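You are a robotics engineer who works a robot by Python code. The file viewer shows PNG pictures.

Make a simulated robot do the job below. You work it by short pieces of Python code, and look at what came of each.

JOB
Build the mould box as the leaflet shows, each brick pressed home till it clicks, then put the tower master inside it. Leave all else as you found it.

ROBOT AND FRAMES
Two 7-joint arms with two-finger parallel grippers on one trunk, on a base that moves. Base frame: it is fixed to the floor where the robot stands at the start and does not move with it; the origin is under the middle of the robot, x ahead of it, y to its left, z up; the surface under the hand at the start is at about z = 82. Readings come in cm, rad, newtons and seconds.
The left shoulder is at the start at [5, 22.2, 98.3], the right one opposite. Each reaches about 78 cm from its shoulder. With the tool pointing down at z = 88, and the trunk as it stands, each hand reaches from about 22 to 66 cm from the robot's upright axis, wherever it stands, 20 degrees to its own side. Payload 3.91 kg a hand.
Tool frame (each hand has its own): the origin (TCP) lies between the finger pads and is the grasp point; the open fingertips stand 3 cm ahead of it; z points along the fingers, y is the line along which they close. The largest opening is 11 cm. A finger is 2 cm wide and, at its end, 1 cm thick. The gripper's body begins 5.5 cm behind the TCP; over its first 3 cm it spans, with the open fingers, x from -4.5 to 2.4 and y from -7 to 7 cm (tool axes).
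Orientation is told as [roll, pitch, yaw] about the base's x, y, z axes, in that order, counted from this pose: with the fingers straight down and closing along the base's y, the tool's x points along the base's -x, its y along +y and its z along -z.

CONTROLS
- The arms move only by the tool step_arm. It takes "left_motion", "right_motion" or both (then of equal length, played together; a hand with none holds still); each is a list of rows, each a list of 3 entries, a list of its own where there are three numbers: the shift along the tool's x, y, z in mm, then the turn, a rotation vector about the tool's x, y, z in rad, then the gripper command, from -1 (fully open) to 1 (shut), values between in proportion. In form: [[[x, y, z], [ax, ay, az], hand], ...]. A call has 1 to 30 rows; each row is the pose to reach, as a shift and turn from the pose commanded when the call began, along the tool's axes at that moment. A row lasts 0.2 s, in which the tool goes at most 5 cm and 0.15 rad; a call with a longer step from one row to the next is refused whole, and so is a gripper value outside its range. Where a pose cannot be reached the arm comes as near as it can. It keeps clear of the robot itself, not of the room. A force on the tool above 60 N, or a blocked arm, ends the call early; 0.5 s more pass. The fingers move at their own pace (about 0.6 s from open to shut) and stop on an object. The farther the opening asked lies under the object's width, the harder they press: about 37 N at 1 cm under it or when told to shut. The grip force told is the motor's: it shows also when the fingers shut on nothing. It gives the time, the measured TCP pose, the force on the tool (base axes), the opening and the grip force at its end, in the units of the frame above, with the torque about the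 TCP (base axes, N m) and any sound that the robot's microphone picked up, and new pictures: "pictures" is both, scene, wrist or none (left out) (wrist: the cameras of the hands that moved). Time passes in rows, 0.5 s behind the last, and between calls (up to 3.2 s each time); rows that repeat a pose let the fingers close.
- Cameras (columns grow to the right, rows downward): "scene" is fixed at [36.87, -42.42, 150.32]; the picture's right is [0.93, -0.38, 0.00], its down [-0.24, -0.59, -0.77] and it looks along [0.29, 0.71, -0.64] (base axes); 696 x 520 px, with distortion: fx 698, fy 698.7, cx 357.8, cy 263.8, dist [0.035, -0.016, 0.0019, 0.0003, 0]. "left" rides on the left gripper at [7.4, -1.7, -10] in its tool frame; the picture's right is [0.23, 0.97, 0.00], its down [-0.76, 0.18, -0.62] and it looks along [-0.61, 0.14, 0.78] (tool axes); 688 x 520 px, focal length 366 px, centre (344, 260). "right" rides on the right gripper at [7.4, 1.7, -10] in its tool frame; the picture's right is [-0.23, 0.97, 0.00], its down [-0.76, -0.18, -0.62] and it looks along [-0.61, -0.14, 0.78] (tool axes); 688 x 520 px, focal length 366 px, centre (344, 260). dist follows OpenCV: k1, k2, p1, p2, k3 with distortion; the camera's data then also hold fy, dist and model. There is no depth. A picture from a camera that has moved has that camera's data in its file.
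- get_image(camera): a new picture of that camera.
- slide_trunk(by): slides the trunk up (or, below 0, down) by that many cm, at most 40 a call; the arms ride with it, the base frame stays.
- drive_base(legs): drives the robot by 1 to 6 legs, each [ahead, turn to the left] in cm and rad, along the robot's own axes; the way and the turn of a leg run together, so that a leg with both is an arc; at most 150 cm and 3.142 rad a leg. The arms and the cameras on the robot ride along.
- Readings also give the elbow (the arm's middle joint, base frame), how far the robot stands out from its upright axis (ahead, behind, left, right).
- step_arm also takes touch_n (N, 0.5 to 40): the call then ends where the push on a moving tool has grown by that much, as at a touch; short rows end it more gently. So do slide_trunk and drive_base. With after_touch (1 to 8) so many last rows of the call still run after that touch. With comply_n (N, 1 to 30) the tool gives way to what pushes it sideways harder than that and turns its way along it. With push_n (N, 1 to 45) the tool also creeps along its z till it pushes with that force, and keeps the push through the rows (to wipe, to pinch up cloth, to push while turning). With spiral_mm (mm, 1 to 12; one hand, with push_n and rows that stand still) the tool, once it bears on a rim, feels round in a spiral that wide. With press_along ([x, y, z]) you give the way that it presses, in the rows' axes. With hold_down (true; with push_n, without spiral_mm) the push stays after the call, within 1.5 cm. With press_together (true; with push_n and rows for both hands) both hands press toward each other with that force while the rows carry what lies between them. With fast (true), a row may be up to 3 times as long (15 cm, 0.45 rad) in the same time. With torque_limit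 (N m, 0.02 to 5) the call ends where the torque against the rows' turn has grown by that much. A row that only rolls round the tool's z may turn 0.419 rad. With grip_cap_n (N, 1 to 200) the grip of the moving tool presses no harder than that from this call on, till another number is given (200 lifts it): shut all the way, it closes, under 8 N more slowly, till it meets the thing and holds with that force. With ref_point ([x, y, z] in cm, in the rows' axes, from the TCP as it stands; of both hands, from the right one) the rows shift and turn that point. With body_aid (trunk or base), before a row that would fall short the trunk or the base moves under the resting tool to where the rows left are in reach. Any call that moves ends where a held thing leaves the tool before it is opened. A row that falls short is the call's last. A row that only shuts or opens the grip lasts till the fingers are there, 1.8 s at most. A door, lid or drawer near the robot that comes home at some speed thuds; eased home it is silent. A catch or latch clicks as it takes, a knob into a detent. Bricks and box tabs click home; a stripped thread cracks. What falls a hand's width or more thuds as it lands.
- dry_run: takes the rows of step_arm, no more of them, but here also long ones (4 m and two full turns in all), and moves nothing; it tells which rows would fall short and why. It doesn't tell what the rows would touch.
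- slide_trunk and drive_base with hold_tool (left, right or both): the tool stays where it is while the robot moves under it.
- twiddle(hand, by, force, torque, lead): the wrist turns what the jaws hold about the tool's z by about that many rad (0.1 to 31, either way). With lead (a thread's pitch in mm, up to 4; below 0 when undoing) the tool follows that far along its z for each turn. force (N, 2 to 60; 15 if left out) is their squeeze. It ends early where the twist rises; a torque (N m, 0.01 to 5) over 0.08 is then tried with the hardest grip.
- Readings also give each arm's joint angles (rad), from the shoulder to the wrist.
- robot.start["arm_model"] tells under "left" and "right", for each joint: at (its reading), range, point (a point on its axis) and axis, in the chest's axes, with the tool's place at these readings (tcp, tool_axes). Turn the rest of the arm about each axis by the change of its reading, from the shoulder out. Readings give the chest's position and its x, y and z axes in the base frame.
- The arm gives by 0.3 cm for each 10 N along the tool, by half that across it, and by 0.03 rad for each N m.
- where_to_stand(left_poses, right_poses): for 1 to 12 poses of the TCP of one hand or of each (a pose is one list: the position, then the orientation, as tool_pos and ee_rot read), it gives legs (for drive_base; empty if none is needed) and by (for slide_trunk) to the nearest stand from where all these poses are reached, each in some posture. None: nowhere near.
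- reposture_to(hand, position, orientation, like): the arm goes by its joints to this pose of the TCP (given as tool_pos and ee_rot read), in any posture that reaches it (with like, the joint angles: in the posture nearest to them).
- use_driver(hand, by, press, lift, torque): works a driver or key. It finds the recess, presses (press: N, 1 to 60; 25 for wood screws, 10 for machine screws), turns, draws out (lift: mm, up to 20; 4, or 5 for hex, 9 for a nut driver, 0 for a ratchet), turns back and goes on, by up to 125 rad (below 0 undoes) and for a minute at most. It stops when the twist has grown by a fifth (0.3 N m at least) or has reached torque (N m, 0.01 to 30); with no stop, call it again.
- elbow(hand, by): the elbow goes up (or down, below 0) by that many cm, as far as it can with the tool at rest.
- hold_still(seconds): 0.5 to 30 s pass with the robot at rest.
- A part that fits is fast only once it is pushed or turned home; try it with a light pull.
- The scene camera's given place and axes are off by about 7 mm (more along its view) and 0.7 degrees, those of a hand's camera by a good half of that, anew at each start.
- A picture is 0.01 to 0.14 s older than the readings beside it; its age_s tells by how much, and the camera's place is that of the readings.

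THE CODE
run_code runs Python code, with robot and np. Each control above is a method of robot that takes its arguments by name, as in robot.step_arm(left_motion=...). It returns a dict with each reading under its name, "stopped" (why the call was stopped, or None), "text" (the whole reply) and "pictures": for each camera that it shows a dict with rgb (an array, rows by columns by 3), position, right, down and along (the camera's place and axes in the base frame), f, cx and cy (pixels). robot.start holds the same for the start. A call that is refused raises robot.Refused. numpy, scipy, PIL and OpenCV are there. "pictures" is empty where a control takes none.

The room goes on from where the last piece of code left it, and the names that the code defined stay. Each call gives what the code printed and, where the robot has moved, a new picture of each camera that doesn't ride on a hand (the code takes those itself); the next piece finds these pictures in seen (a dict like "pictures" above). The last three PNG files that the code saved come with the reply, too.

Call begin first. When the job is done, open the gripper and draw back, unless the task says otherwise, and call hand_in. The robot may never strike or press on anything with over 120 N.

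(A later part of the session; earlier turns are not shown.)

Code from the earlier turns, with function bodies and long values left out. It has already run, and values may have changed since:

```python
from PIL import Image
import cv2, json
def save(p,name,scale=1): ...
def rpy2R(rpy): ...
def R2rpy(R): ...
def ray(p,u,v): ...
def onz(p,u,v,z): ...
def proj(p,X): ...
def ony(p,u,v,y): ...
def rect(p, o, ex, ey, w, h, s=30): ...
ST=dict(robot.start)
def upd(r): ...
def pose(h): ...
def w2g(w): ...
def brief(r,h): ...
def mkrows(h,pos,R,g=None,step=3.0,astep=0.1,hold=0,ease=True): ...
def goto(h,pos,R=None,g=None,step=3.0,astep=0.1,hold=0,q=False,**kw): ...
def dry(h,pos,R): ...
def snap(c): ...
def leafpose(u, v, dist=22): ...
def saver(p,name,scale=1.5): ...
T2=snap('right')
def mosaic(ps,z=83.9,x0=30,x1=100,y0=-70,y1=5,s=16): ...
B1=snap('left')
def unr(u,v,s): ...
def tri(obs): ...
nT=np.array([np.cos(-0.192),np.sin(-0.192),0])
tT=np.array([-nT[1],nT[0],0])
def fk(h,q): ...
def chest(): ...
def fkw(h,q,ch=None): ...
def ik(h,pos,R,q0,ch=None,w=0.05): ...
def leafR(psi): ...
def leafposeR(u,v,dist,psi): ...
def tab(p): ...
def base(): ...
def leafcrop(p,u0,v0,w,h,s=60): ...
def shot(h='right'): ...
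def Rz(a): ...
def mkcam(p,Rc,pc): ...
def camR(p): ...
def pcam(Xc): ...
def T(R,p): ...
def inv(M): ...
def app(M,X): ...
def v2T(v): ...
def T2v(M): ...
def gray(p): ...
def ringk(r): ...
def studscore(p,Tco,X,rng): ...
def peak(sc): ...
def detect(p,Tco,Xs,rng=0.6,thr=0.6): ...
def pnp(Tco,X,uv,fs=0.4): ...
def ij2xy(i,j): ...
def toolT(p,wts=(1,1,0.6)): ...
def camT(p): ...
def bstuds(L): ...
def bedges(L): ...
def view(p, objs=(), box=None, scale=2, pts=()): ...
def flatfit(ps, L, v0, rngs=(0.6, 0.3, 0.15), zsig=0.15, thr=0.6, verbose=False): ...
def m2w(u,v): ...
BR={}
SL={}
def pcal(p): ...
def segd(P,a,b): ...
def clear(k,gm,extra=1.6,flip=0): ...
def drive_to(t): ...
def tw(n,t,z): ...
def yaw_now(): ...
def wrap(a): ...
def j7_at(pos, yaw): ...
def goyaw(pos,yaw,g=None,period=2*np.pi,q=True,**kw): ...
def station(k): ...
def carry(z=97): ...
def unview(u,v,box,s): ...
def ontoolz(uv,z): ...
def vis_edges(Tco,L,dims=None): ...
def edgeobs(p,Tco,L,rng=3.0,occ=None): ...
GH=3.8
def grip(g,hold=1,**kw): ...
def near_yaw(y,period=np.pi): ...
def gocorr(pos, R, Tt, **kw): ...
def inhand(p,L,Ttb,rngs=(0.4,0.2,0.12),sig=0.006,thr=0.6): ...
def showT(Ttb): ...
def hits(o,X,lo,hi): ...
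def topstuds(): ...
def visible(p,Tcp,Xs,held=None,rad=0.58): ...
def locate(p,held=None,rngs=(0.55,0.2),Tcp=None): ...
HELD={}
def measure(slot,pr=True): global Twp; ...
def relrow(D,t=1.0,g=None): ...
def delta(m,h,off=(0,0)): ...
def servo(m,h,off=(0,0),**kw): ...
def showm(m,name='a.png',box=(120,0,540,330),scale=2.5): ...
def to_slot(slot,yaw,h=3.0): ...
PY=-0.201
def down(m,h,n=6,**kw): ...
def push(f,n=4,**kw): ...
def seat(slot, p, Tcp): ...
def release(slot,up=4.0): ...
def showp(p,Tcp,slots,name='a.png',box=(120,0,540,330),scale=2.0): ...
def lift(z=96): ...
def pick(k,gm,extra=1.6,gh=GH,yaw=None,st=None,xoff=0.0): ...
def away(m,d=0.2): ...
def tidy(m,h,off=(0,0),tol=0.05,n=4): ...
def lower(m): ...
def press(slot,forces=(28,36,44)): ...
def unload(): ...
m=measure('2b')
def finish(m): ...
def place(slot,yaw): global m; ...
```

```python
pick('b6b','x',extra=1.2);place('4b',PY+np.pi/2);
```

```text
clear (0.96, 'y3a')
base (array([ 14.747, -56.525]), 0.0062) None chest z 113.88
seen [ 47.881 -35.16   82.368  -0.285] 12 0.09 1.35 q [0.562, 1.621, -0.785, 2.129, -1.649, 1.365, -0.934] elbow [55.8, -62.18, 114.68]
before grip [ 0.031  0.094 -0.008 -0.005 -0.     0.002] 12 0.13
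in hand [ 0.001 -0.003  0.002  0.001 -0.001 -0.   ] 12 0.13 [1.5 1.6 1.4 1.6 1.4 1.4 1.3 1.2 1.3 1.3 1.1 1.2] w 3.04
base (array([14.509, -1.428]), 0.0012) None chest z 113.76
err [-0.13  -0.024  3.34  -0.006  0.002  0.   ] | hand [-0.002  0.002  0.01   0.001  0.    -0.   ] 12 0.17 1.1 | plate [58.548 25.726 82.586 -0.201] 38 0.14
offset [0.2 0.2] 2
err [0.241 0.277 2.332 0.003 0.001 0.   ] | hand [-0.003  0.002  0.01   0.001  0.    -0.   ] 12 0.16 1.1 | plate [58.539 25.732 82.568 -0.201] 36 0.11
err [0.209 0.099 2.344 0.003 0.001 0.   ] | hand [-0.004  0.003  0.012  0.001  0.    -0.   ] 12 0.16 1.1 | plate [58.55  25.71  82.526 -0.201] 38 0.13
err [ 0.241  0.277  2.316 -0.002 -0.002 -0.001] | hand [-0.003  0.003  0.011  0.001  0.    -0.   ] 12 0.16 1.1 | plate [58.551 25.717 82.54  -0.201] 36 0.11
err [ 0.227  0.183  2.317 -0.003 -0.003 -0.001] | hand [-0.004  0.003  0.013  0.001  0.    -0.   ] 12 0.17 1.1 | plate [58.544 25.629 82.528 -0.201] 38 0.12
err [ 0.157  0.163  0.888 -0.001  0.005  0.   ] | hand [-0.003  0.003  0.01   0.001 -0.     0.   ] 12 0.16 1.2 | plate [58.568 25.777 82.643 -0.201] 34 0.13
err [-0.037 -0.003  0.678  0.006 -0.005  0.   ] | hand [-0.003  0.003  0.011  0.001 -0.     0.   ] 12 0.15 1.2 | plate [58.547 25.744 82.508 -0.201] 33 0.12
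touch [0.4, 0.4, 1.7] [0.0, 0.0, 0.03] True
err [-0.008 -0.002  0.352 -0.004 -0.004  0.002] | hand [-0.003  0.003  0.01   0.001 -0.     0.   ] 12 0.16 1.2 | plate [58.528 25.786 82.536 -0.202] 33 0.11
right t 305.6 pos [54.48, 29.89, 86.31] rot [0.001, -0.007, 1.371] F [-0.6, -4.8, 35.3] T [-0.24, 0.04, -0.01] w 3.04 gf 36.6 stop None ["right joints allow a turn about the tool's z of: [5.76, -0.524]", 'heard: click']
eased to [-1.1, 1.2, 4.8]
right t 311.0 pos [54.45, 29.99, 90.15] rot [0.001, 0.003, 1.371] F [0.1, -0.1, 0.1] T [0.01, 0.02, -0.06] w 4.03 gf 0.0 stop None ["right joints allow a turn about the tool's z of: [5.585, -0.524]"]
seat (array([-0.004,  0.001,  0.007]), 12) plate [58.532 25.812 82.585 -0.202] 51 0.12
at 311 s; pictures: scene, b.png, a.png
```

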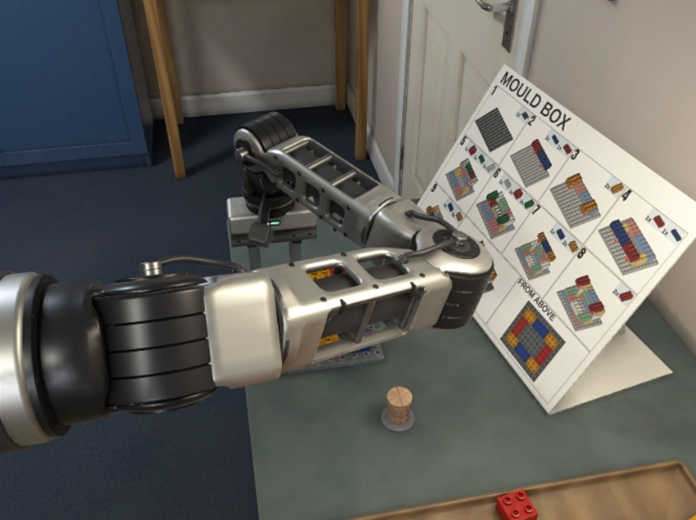

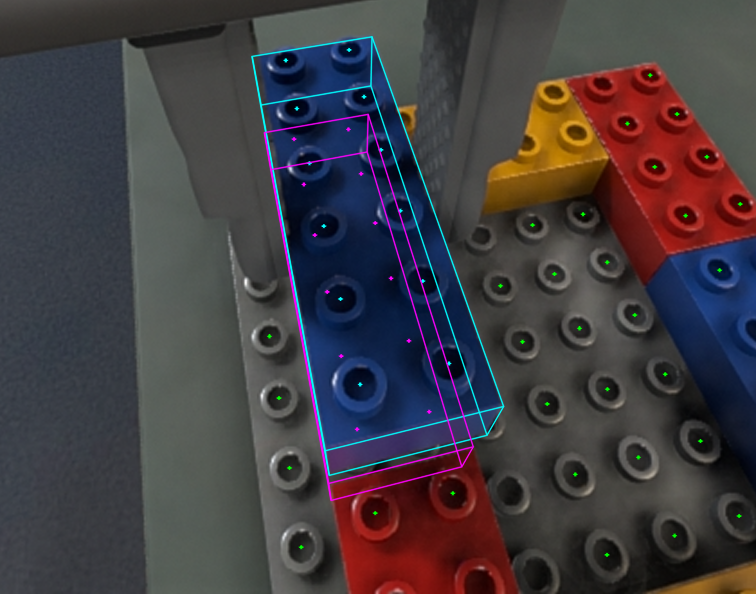

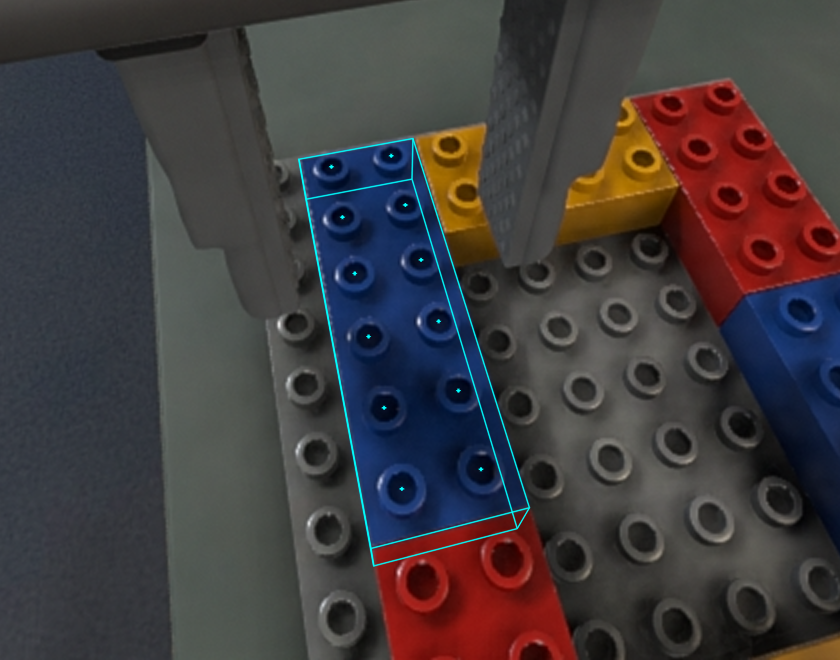

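```python
Twp=T(Rz(-0.2025),[58.55,25.78,82.57]);PY=-0.2025
pick('w4a','x');place('5a',PY);
```

```text
clear (2.65, 'y3c')
base (array([ 14.972, -21.732]), 0.0052) None chest z 113.46
seen [ 75.776 -20.5    82.422   0.965] 8 0.06 1.3 q [0.684, 2.084, -1.398, 1.595, -1.112, 0.97, -0.176] elbow [57.93, -36.22, 123.69]
before grip [ 0.038 -0.017 -0.039  0.002  0.001 -0.001] 8 0.1
in hand [-0.012 -0.003 -0.009 -0.    -0.001  0.   ] 8 0.07 [1.3 1.6 1.4 1.5 1.3 1.4 1.3 1.3] w 3.04
base (array([14.578, -2.046]), 0.0052) None chest z 113.41
err [-0.1   -0.018  3.487  0.002  0.005 -0.   ] | hand [-0.024 -0.007 -0.004  0.    -0.001 -0.001] 8 0.13 1.3 | plate [58.556 25.751 82.555 -0.203] 48 0.18
offset [0. 0.] 0
err [ 0.043 -0.01   0.642  0.002  0.005 -0.001] | hand [-0.024 -0.006 -0.004 -0.    -0.001 -0.001] 8 0.14 1.3 | plate [58.63  25.718 82.617 -0.203] 44 0.19
touch [-0.1, -0.2, 0.8] [-0.03, -0.01, 0.0] True
err [-0.019  0.009  0.368  0.001 -0.004 -0.001] | hand [-0.023 -0.006 -0.005 -0.    -0.001 -0.001] 8 0.14 1.3 | plate [58.498 25.751 82.584 -0.202] 45 0.25
right t 343.1 pos [62.95, 31.31, 88.29] rot [0.004, -0.004, -0.202] F [-0.3, -4.8, 28.0] T [-0.2, 0.11, 0.07] w 3.04 gf 36.4 stop None ["right joints allow a turn about the tool's z of: [4.363, -1.745]", 'heard: click']
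eased to [-0.1, 0.5, 4.9]
right t 348.4 pos [62.76, 31.47, 92.12] rot [-0.003, -0.003, -0.203] F [0.4, -0.4, -0.2] T [0.02, 0.0, -0.01] w 4.03 gf 0.0 stop None ["right joints allow a turn about the tool's z of: [4.189, -1.745]"]
seat (array([-0.008, -0.001,  0.021]), 8) plate [58.536 25.751 82.601 -0.201] 57 0.18
at 348 s; pictures: scene, b.png, a.png
```

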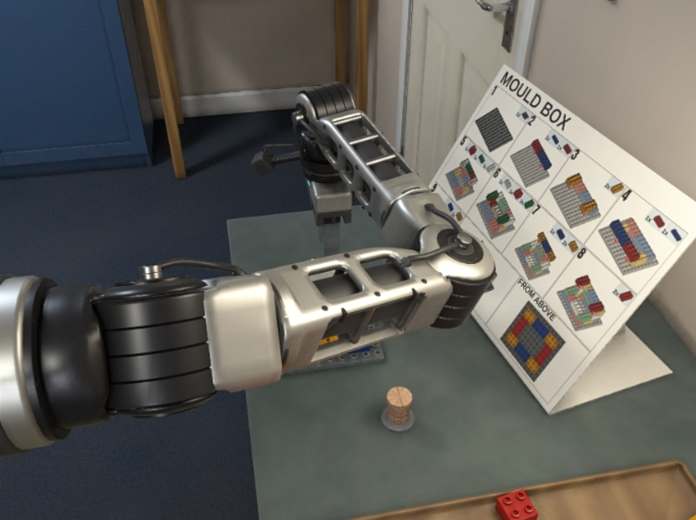

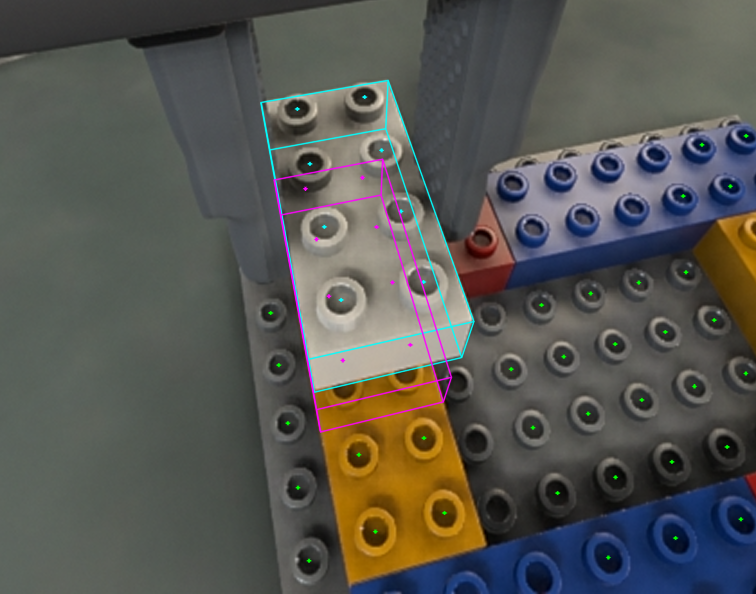

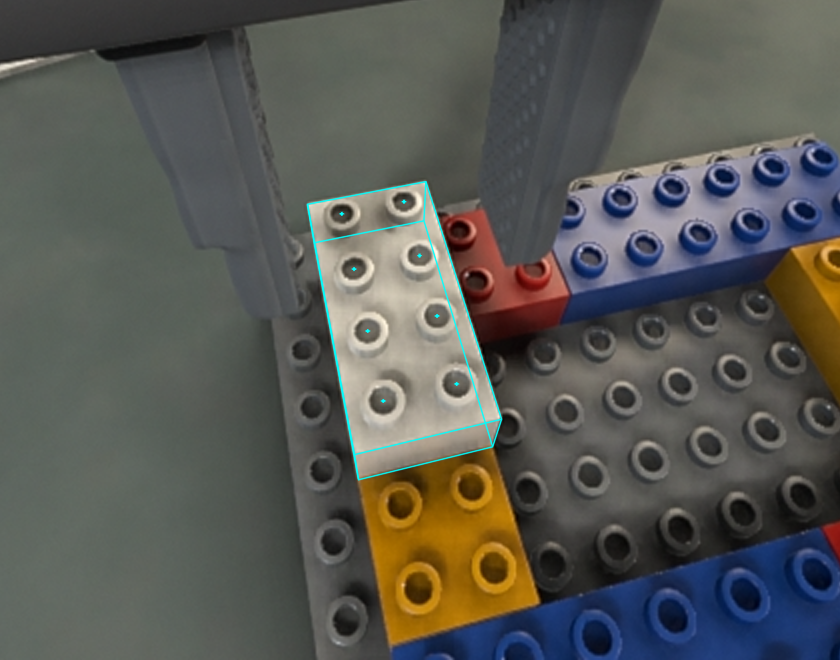

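```python
pick('w4b','x');place('5b',PY);
```

```text
clear (1.65, 'g4b')
base (array([ 14.261, -41.97 ]), 0.0032) None chest z 113.36
seen [ 76.304 -42.586  82.419   1.065] 8 0.05 1.29 q [0.742, 2.021, -1.436, 1.368, -1.052, 1.058, -0.449] elbow [54.94, -55.74, 121.81]
before grip [ 0.002 -0.083 -0.03  -0.001 -0.004 -0.003] 8 0.11
in hand [ 0.039 -0.009 -0.007 -0.     0.    -0.002] 8 0.11 [1.3 1.6 1.4 1.6 1.4 1.4 1.2 1.3] w 3.05
base (array([14.842, -0.782]), 0.0032) None chest z 113.34
err [ 0.248  0.204  3.676  0.002 -0.005 -0.008] | hand [ 0.027 -0.007  0.001  0.     0.001 -0.002] 8 0.16 1.1 | plate [58.556 25.668 82.538 -0.201] 36 0.12
offset [0. 0.] 0
err [ 0.043  0.003  0.558 -0.004 -0.004  0.001] | hand [ 0.024 -0.008  0.004  0.     0.001 -0.002] 8 0.16 1.1 | plate [58.558 25.743 82.519 -0.2  ] 33 0.13
touch [-0.9, 0.5, 1.1] [0.0, -0.03, -0.03] True
err [ 0.016  0.009  0.347 -0.002  0.002  0.003] | hand [ 0.025 -0.007  0.002 -0.     0.001 -0.002] 8 0.16 1.1 | plate [58.485 25.681 82.584 -0.205] 32 0.18
right t 376.3 pos [60.29, 18.78, 88.32] rot [0.005, 0.0, -0.198] F [-1.5, -5.2, 29.7] T [-0.19, -0.05, -0.01] w 3.05 gf 36.6 stop None ["right joints allow a turn about the tool's z of: [4.014, -1.92]", 'heard: click']
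eased to [0.9, 1.5, 2.1]
right t 380.6 pos [60.47, 18.6, 92.12] rot [0.005, -0.001, -0.195] F [-0.3, -0.4, -0.3] T [-0.04, 0.0, -0.04] w 4.05 gf 0.0 stop None ["right joints allow a turn about the tool's z of: [4.014, -1.745]"]
seat (array([-0.019,  0.005,  0.049]), 8) plate [58.595 25.652 82.545 -0.201] 44 0.14
at 381 s; pictures: scene, b.png, a.png
```

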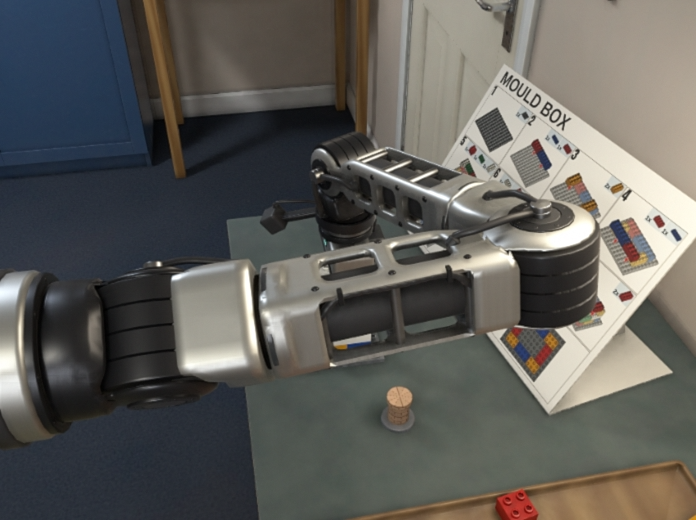

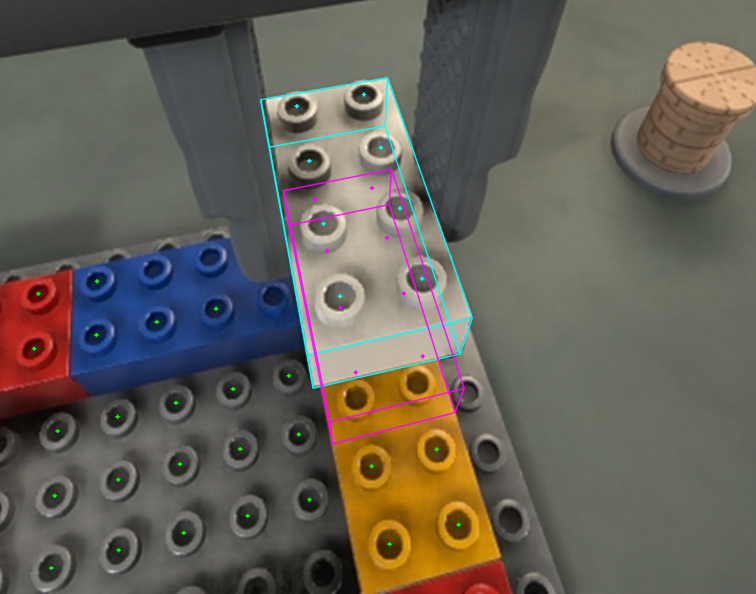

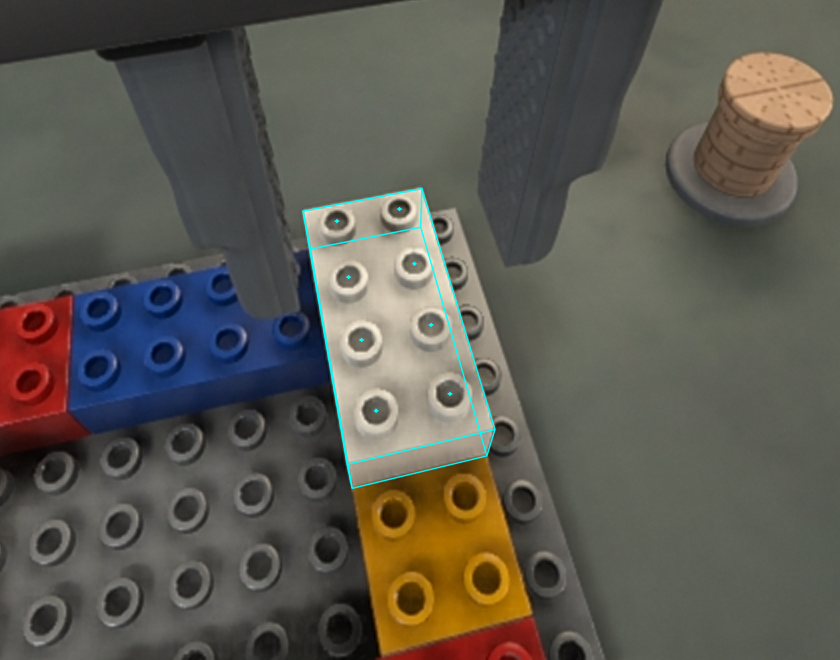

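```python
pick('g4a','x');place('5c',PY-np.pi/2);
```

```text
clear (5.42, 'b4a')
base (array([ 14.674, -50.905]), -0.0028) None chest z 113.27
seen [ 58.173 -38.499  82.41   -0.405] 8 0.11 1.48 q [0.661, 2.009, -1.15, 2.042, -1.436, 1.044, -1.279] elbow [53.43, -63.11, 122.51]
before grip [-0.03  -0.118 -0.037  0.004  0.004 -0.   ] 8 0.13
in hand [ 0.026  0.004  0.034 -0.    -0.     0.001] 8 0.11 [1.4 1.5 1.4 1.2 1.3 1.2 1.2 1.3] w 3.03
base (array([14.725, -0.285]), 0.0022) None chest z 113.37
err [-0.16  -0.067  3.431 -0.006  0.011  0.003] | hand [ 0.035 -0.002  0.047  0.    -0.001  0.001] 8 0.18 1.1 | plate [58.521 25.667 82.57  -0.201] 37 0.17
offset [0.2 0. ] 1
err [0.207 0.002 2.261 0.002 0.001 0.003] | hand [ 0.034 -0.001  0.048  0.    -0.001  0.001] 8 0.16 1.1 | plate [58.473 25.611 82.615 -0.202] 38 0.14
err [ 0.197 -0.014  1.081  0.    -0.007 -0.006] | hand [ 0.035 -0.002  0.044 -0.    -0.001  0.001] 8 0.15 1.2 | plate [58.48  25.567 82.571 -0.203] 37 0.15
err [-0.045 -0.025  0.661  0.002  0.002  0.002] | hand [ 0.035 -0.002  0.044  0.    -0.001  0.001] 8 0.14 1.2 | plate [58.446 25.668 82.609 -0.2  ] 36 0.16
touch [-0.4, -0.4, 0.9] [0.02, -0.01, -0.01] True
err [-0.01   0.009  0.353  0.002  0.003  0.001] | hand [ 0.035 -0.002  0.044  0.    -0.001  0.002] 8 0.15 1.3 | plate [58.496 25.658 82.599 -0.199] 36 0.14
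right t 406.6 pos [63.46, 26.36, 88.23] rot [0.005, 0.003, -1.772] F [-1.2, -3.2, 29.4] T [-0.26, 0.08, 0.04] w 3.03 gf 36.9 stop None ["right joints allow a turn about the tool's z of: [2.793, -3.316]", 'heard: click']
eased to [-0.1, -1.3, 2.1]
right t 412.4 pos [63.7, 26.38, 91.99] rot [0.003, 0.001, -1.772] F [0.2, 0.0, -0.5] T [-0.03, -0.01, -0.04] w 4.02 gf 0.0 stop None ["right joints allow a turn about the tool's z of: [2.618, -3.316]"]
seat (array([ 0.004, -0.   ,  0.011]), 8) plate [58.579 25.716 82.534 -0.2  ] 54 0.13
at 412 s; pictures: scene, b.png, a.png
```

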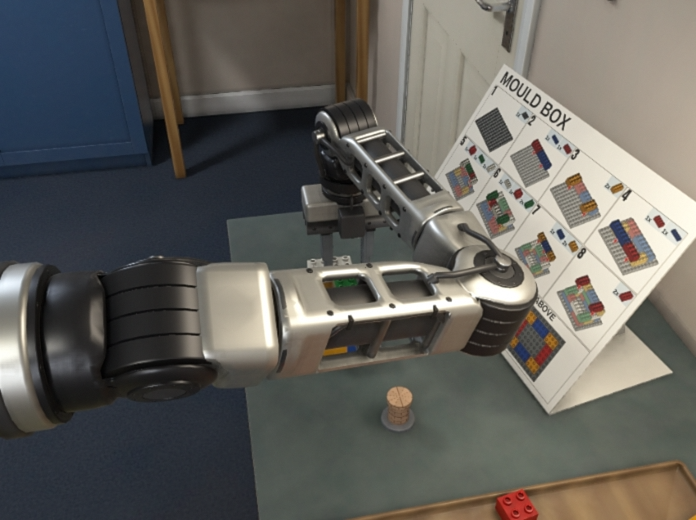

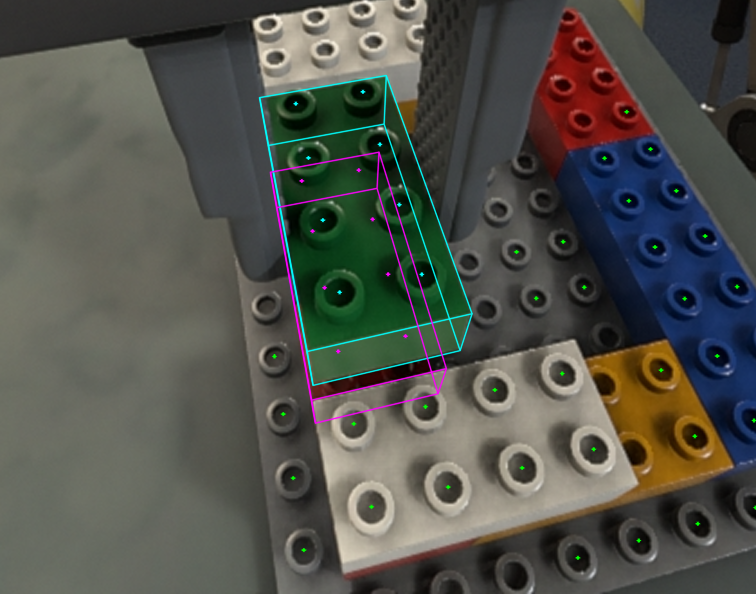

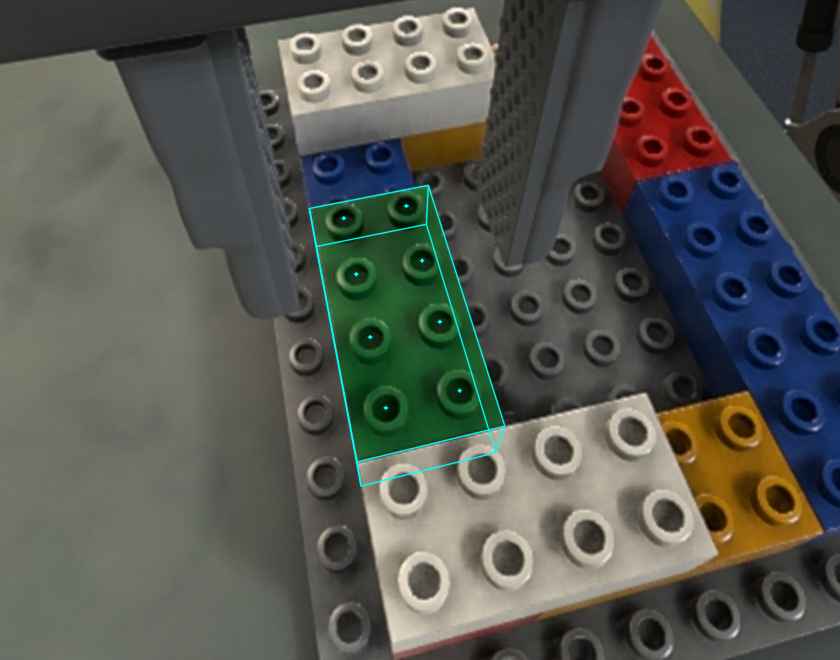

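```python
print(ST['right_elbow'],ST['right_joint angles'])
BR['r2a']['v'][3]+=np.pi/2
def peek(k,gm,extra,yaw=None,gh=GH):
    b=BR[k];L=b['L'];v=b['v'];w=3.2 if gm=='x' else L*1.6;da=0 if gm=='x' else np.pi/2
    if pose('right')[0][2]<95: lift()
    if abs(station(k)-base()[0][1])>2:
        goyaw(carry(),yaw_now());drive_to(station(k))
    goyaw([v[0],v[1],96],v[3]+da if yaw is None else yaw,g=w2g(w+extra),period=np.pi if yaw is None else 2*np.pi)
    goto('right',[v[0],v[1],v[2]+gh+5],[0,0,yaw_now()],hold=1,q=True);Pa=shot()
    goto('right',[v[0],v[1],v[2]+gh+3],[0,0,yaw_now()],hold=1,q=True)
    P=shot();v2,n,e,s=flatfit([P],L,v);print(v2,n,e,s,ST['right_elbow'],ST['right_joint angles']);b['v']=v2
    C=inv(camT(P));M=T(Rz(v2[3]+da),v2[:3]);h=(w+extra)/2
    pts=[(pcam(app(C@M,[x,s*y,gh-3])),(0,255,0)) for s in(-1,1) for x in np.linspace(-1,1,5) for y in(h,h+0.5,h+1)]
    Image.fromarray(view(P,[(C@T(Rz(v2[3]),v2[:3]),L,(0,255,255))],box=(140,0,520,330),scale=2.5,pts=pts)).save('a.png');return Pa,P
Pa,P=peek('r2a','x',1.0)
```

```text
[66.05, -2.1, 106.5] [0.503, 1.3, -0.403, 1.822, -1.778, 1.737, 0.36]
base (array([ 14.177, -19.269]), 0.0032) None chest z 113.22
[ 68.26  -11.38   82.364   1.558] 4 0.07843824302258998 1.3967407 [58.76, -32.78, 124.14] [0.621, 2.079, -1.21, 1.922, -1.309, 0.976, -0.325]
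at 420 s; pictures: scene, a.png
```

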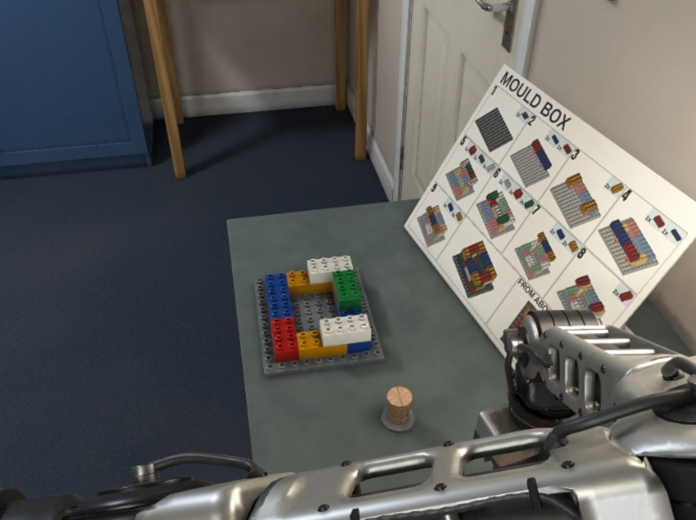

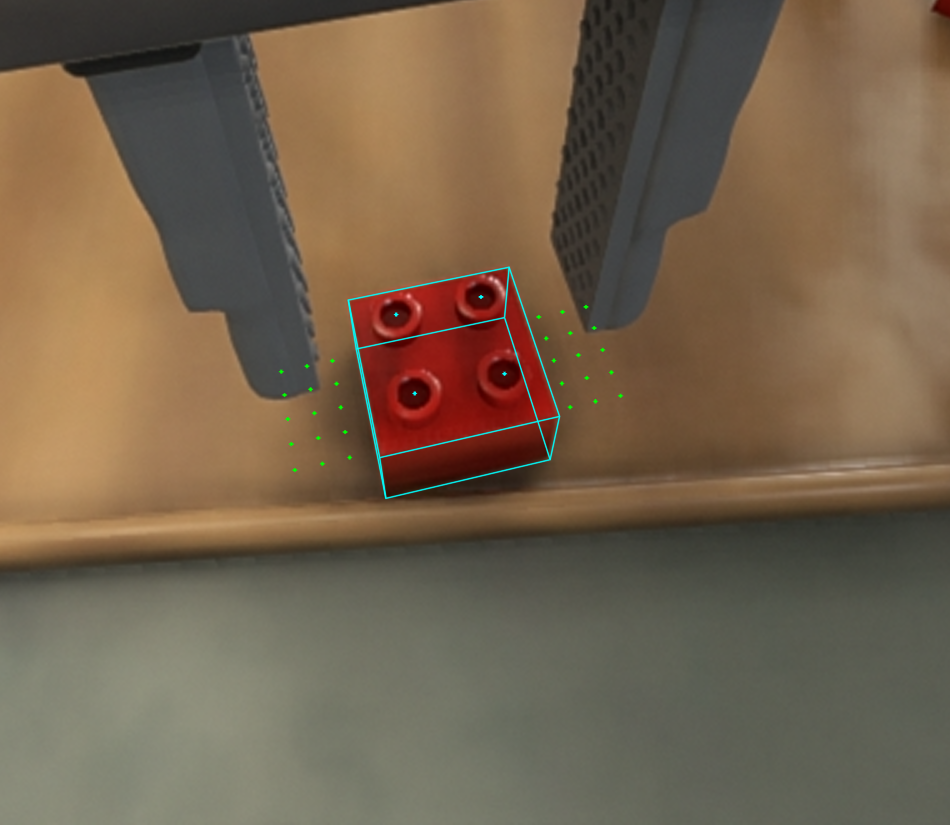

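```python
pick('r2a','x',extra=1.0)
r=to_slot('5d',PY-np.pi/2,h=3.4);print(r['right_elbow'],r['right_joint angles'])
m=measure('5d');m=tidy(m,2.2,tol=0.035,n=5);showm(m,'b.png',box=(200,20,450,280),scale=4)
```

```text
clear (0.63, 'rim')
seen [ 68.251 -11.385  82.359   1.558] 4 0.08 1.47 q [0.634, 2.096, -1.213, 1.934, -1.304, 0.979, -0.337] elbow [58.13, -33.39, 124.36]
before grip [ 0.041  0.029 -0.073  0.003 -0.003 -0.007] 4 0.06
in hand [-0.002 -0.017  0.014 -0.    -0.     0.001] 4 0.13 [1.4 1.5 1.1 1. ] w 3.04
base (array([14.569, -1.161]), 0.0052) None chest z 113.03
[66.38, -6.65, 113.28] [0.213, 1.58, -0.298, 1.963, -1.597, 1.489, 0.407]
err [-0.072  0.012  3.447 -0.001 -0.002 -0.002] | hand [ 0.006 -0.007  0.019 -0.    -0.     0.003] 4 0.32 1.1 | plate [58.58  25.681 82.597 -0.199] 45 0.16
err [-0.05   0.098  2.187 -0.002 -0.002 -0.002] | hand [ 0.007 -0.009  0.018 -0.    -0.     0.003] 4 0.31 1.1 | plate [58.542 25.643 82.571 -0.199] 44 0.19
err [ 0.038 -0.034  2.179 -0.002 -0.002 -0.002] | hand [ 0.009 -0.009  0.015 -0.    -0.     0.003] 4 0.31 1.1 | plate [58.503 25.742 82.556 -0.199] 44 0.16
err [ 0.049 -0.029  2.175  0.     0.007  0.007] | hand [ 0.012 -0.009  0.012 -0.    -0.     0.003] 4 0.3 1.1 | plate [58.571 25.711 82.575 -0.2  ] 44 0.18
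err [-0.031 -0.058  2.204 -0.002 -0.001 -0.002] | hand [ 0.009 -0.009  0.015 -0.    -0.     0.003] 4 0.31 1.1 | plate [58.562 25.74  82.561 -0.199] 43 0.17
err [-0.02  -0.049  2.188 -0.002 -0.002 -0.002] | hand [ 0.008 -0.009  0.017 -0.    -0.     0.003] 4 0.31 1.1 | plate [58.568 25.743 82.562 -0.199] 43 0.19
at 440 s; pictures: scene, b.png
```

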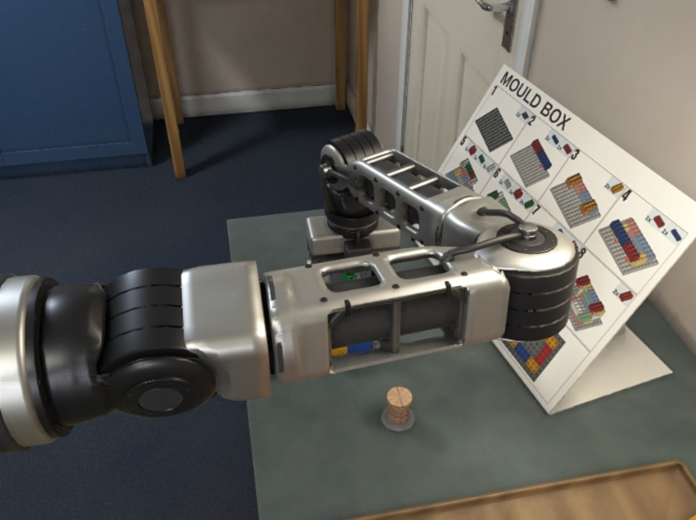

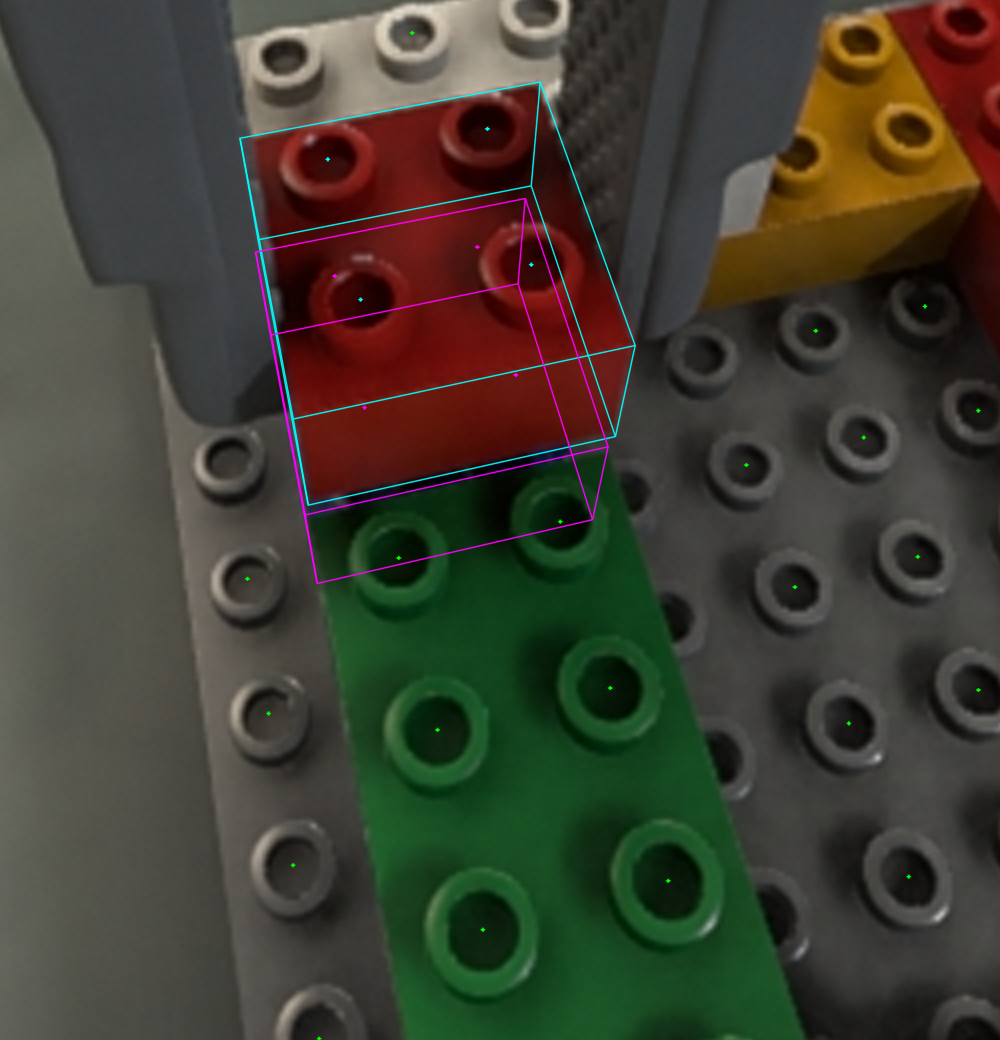

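```python
r=down(m,1.0,n=8,touch_n=5);m=measure('5d')
```

```text
right t 441.4 pos [62.65, 21.56, 89.16] rot [0.001, 0.0, -1.774] F [-0.6, -0.1, 0.1] T [0.0, 0.0, -0.02] w 3.04 gf 37.1 stop None ["right joints allow a turn about the tool's z of: [2.443, -3.316]"]
err [ 0.046  0.045  1.018 -0.001 -0.002 -0.001] | hand [ 0.006 -0.008  0.022 -0.    -0.     0.002] 4 0.28 1.2 | plate [58.496 25.724 82.56  -0.199] 43 0.17
at 441 s; pictures: scene
```

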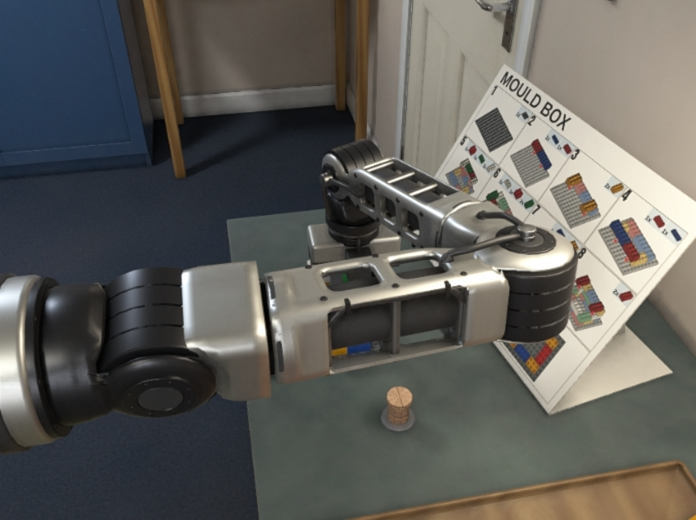

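```python
r=down(m,0.0,n=8,touch_n=5);m=measure('5d');finish(m);
```

```text
right t 443.7 pos [62.61, 21.57, 88.55] rot [0.005, 0.009, -1.775] F [0.3, -0.3, -0.1] T [0.02, 0.0, 0.01] w 3.04 gf 36.9 stop stopped in row 8 (right hand): the force on the tool changed by as much as was asked; the commanded pose now lies on the row's line, as far along as the tool got ["right joints allow a turn about the tool's z of: [2.443, -3.316]", "stopped in row 8 (right hand): the force on the tool changed by as much as was asked; the commanded pose now lies on the row's line, as far along as the tool got"]
err [ 0.007  0.     0.285  0.     0.006 -0.003] | hand [ 0.011 -0.01   0.013 -0.    -0.     0.002] 4 0.27 1.3 | plate [58.535 25.707 82.536 -0.199] 42 0.2
right t 445.1 pos [62.57, 21.61, 88.22] rot [0.004, 0.013, -1.776] F [0.7, -1.9, 18.9] T [-0.13, 0.09, -0.01] w 3.04 gf 37.2 stop None ["right joints allow a turn about the tool's z of: [2.618, -3.316]", 'heard: click']
eased to [0.8, 1.6, 2.5]
right t 450.2 pos [62.56, 21.66, 92.21] rot [0.004, 0.012, -1.776] F [-0.9, -0.6, -0.7] T [-0.02, 0.01, 0.01] w 4.03 gf 0.0 stop None ["right joints allow a turn about the tool's z of: [2.618, -3.316]"]
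seat (array([-0.009,  0.001, -0.004]), 4) plate [58.571 25.726 82.578 -0.199] 54 0.18
at 450 s; pictures: scene, a.png
```

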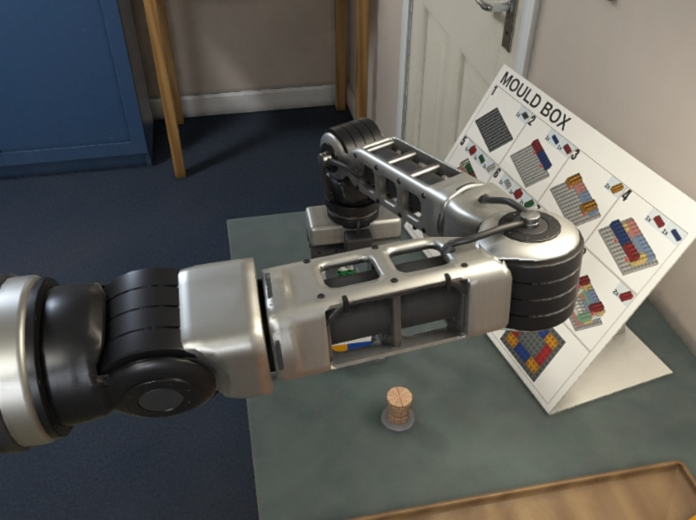

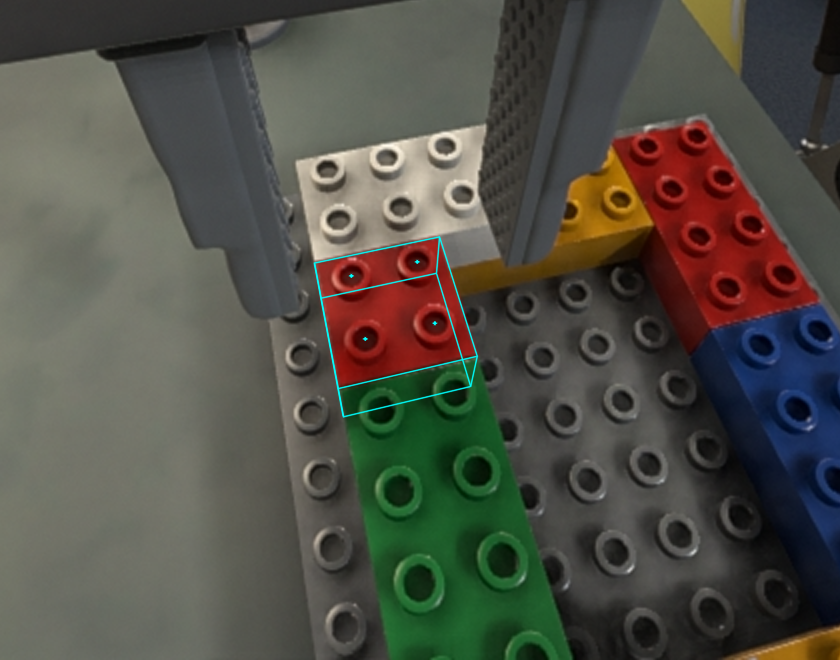

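```python
im=rect(B1,tw(60,20,0),-tT,-nT,190,140,4).copy()
cv2.rectangle(im,(int((20+45)*4),int((60-37)*4)),(int((20+106)*4),int((60+9)*4)),(255,0,0),1)
pick('g4b','x');place('6a',PY);
Image.fromarray(im).save('b.png')
```

```text
clear (3.29, 'r4d')
base (array([ 14.747, -48.242]), 0.0032) None chest z 113.01
seen [ 67.935 -43.259  82.488   0.601] 8 0.06 1.41 q [0.576, 2.122, -1.292, 1.749, -1.133, 0.922, 0.33] elbow [52.49, -61.15, 124.97]
before grip [-0.023 -0.035 -0.032  0.     0.     0.005] 8 0.08
in hand [-0.018 -0.001  0.03   0.001 -0.001  0.   ] 8 0.13 [1.4 1.6 1.5 1.4 1.1 1.2 0.9 0.8] w 3.05
base (array([14.742, -0.842]), 0.0082) None chest z 112.86
err [-0.144  0.068  3.279  0.002 -0.    -0.006] | hand [-0.019 -0.009  0.012  0.    -0.001 -0.001] 8 0.15 1.0 | plate [58.572 25.714 82.593 -0.199] 40 0.14
offset [-0.2  0. ] 1
err [-0.275  0.012  2.386  0.001 -0.     0.003] | hand [-0.022 -0.008  0.019  0.    -0.001 -0.001] 8 0.12 1.0 | plate [58.518 25.715 82.562 -0.2  ] 41 0.18
err [-0.273  0.014  2.27   0.001  0.     0.002] | hand [-0.022 -0.007  0.019  0.    -0.001 -0.001] 8 0.14 1.0 | plate [58.579 25.683 82.636 -0.199] 41 0.16
err [-0.11   0.018  2.352 -0.008  0.001  0.002] | hand [-0.02  -0.009  0.015  0.    -0.001 -0.001] 8 0.11 1.0 | plate [58.503 25.739 82.569 -0.198] 39 0.14
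err [-0.125  0.04   2.274  0.002  0.    -0.006] | hand [-0.02  -0.009  0.015  0.    -0.001 -0.001] 8 0.14 1.0 | plate [58.58  25.76  82.561 -0.199] 41 0.17
err [-0.176  0.027  0.928  0.002 -0.     0.003] | hand [-0.018 -0.009  0.008  0.    -0.001 -0.001] 8 0.11 1.0 | plate [58.578 25.783 82.619 -0.198] 36 0.19
err [ 0.027 -0.017  0.773  0.002 -0.     0.003] | hand [-0.019 -0.008  0.012  0.    -0.001 -0.001] 8 0.12 1.0 | plate [58.62  25.739 82.605 -0.198] 37 0.16
touch [0.2, -1.2, 4.7] [0.0, 0.0, 0.0] False
err [-0.005 -0.001  0.354 -0.002 -0.    -0.002] | hand [-0.02  -0.008  0.016  0.    -0.001 -0.001] 8 0.16 1.1 | plate [58.628 25.748 82.654 -0.197] 34 0.14
right t 481.9 pos [56.82, 32.5, 88.28] rot [-0.001, 0.0, -0.198] F [0.1, -5.1, 29.2] T [-0.27, -0.05, 0.04] w 3.05 gf 36.9 stop None ["right joints allow a turn about the tool's z of: [4.189, -1.92]", 'heard: click']
eased to [0.2, -1.4, 1.1]
right t 486.9 pos [56.64, 32.58, 92.12] rot [-0.003, 0.0, -0.198] F [-1.3, -0.1, 0.2] T [0.02, -0.02, 0.0] w 4.04 gf 0.0 stop None ["right joints allow a turn about the tool's z of: [4.014, -1.92]"]
seat (array([ 0.007, -0.001, -0.015]), 8) plate [58.633 25.678 82.544 -0.198] 58 0.15
at 487 s; pictures: scene, a.png, b.png
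```

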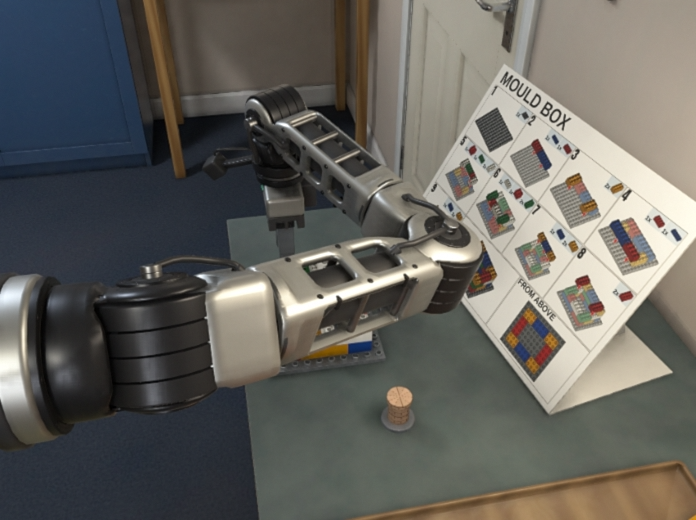

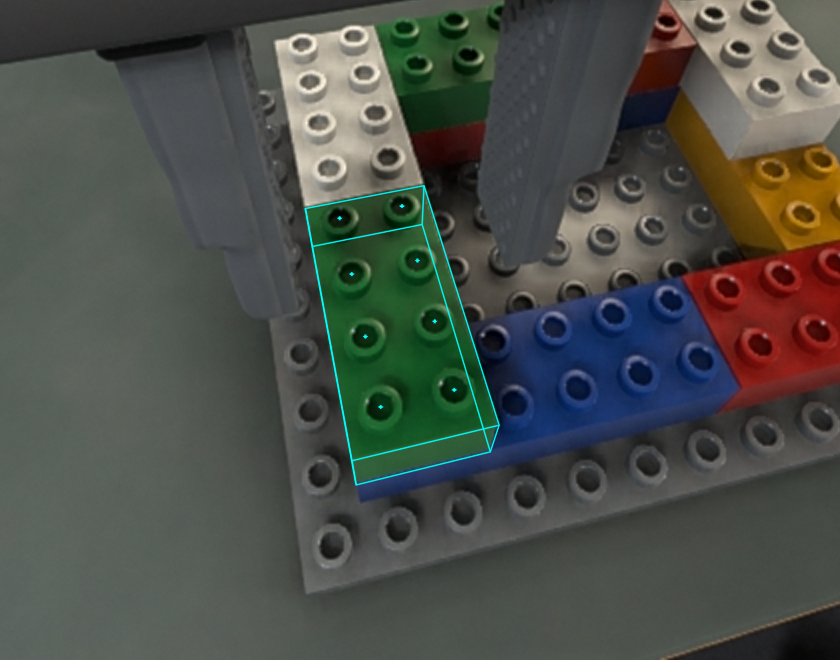

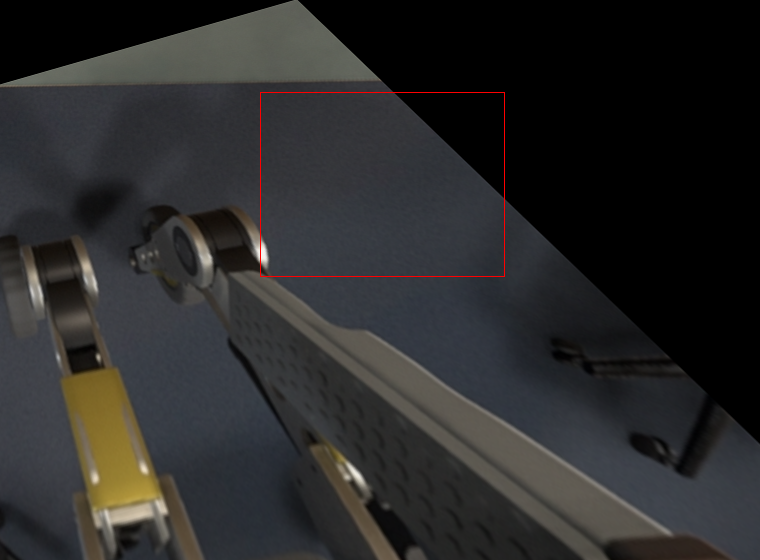

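```python
def station(k):
    n,t=tab(BR[k]['v']);return max(-68,t-(25-(n-36.4-18)*0.55)-5)
Pa,P=peek('g4c','x',0.9)
```

```text
base (array([ 13.852, -68.373]), -0.0058) None chest z 112.63
[ 45.175 -55.16   82.43   -0.181] 8 0.10702589113979472 1.3503884 [49.5, -81.39, 119.58] [0.819, 1.958, -1.178, 2.337, -1.587, 1.161, -1.15]
at 497 s; pictures: scene, a.png
```

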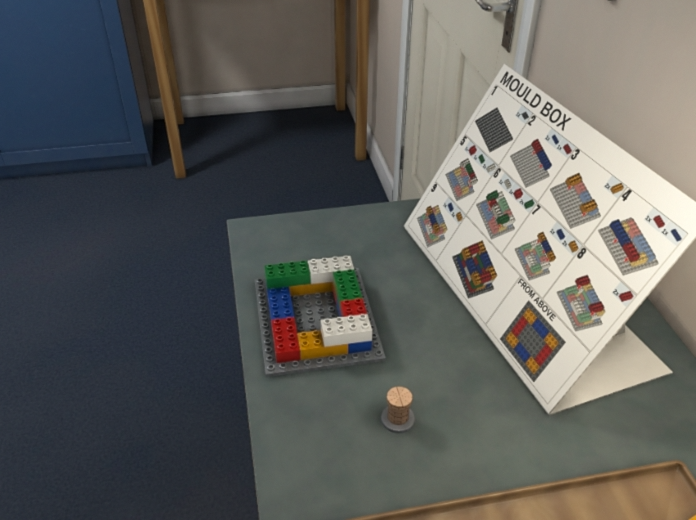

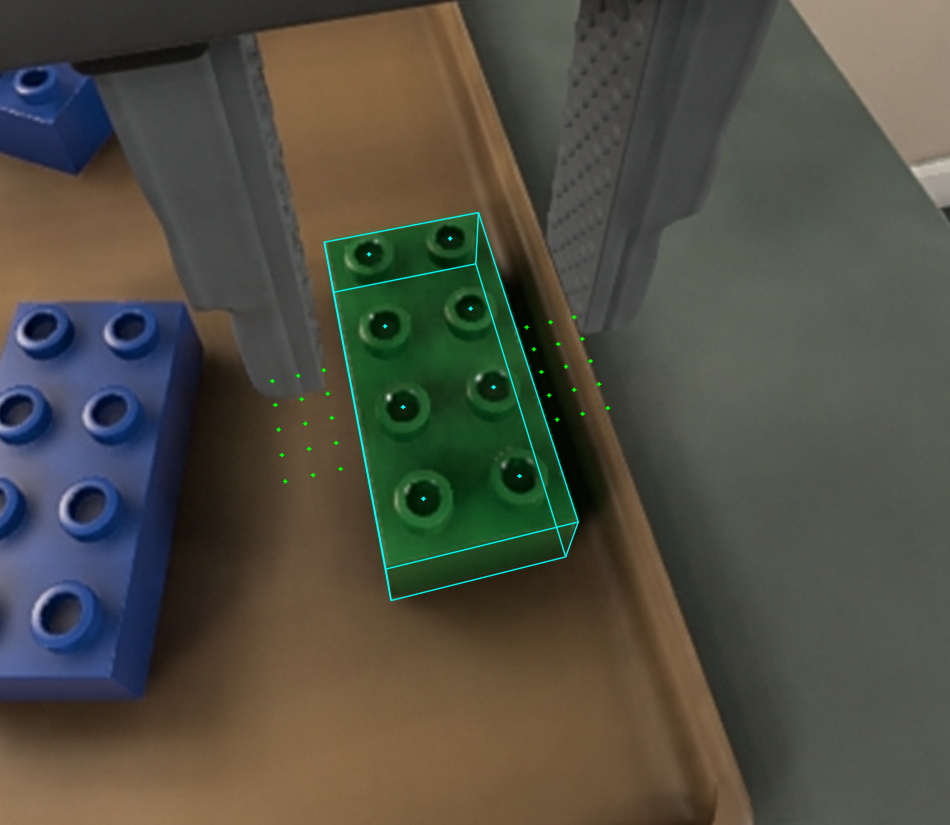

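```python
box=(140,0,520,330)
for z in (82.6,82.9,83.2,83.5,83.8):
    a=[tab(onz(pcal(P),*unview(u,v,box,2.5),z)) for u,v in[(457,3),(540,222),(660,528),(746,790)]]
    b=[tab(onz(pcal(T2),*unr(u,v,1.6),z)) for u,v in[(880,396),(958,586),(1058,778)]]
    print(z,np.round(a,2).tolist(),np.round(b,2).tolist())
Image.fromarray(np.hstack([rect(pcal(p_),tw(62,-42,83.2),-tT,-nT,8,17,50) for p_ in (P,Pa,T2)])).save('a.png')
```

```text
82.6 [[66.38, -48.61], [58.73, -48.75], [51.75, -48.94], [47.76, -48.79]] [[75.72, -48.61], [58.95, -47.9], [47.54, -48.64]]
82.9 [[66.04, -48.53], [58.53, -48.66], [51.68, -48.85], [47.75, -48.71]] [[75.49, -48.39], [58.85, -47.68], [47.53, -48.42]]
83.2 [[65.71, -48.45], [58.33, -48.57], [51.6, -48.76], [47.75, -48.62]] [[75.26, -48.16], [58.74, -47.46], [47.51, -48.19]]
83.5 [[65.37, -48.37], [58.13, -48.49], [51.53, -48.67], [47.74, -48.54]] [[75.03, -47.94], [58.64, -47.24], [47.49, -47.97]]
83.8 [[65.04, -48.28], [57.93, -48.4], [51.45, -48.58], [47.74, -48.45]] [[74.8, -47.71], [58.54, -47.02], [47.48, -47.74]]
at 497 s; pictures: a.png
```

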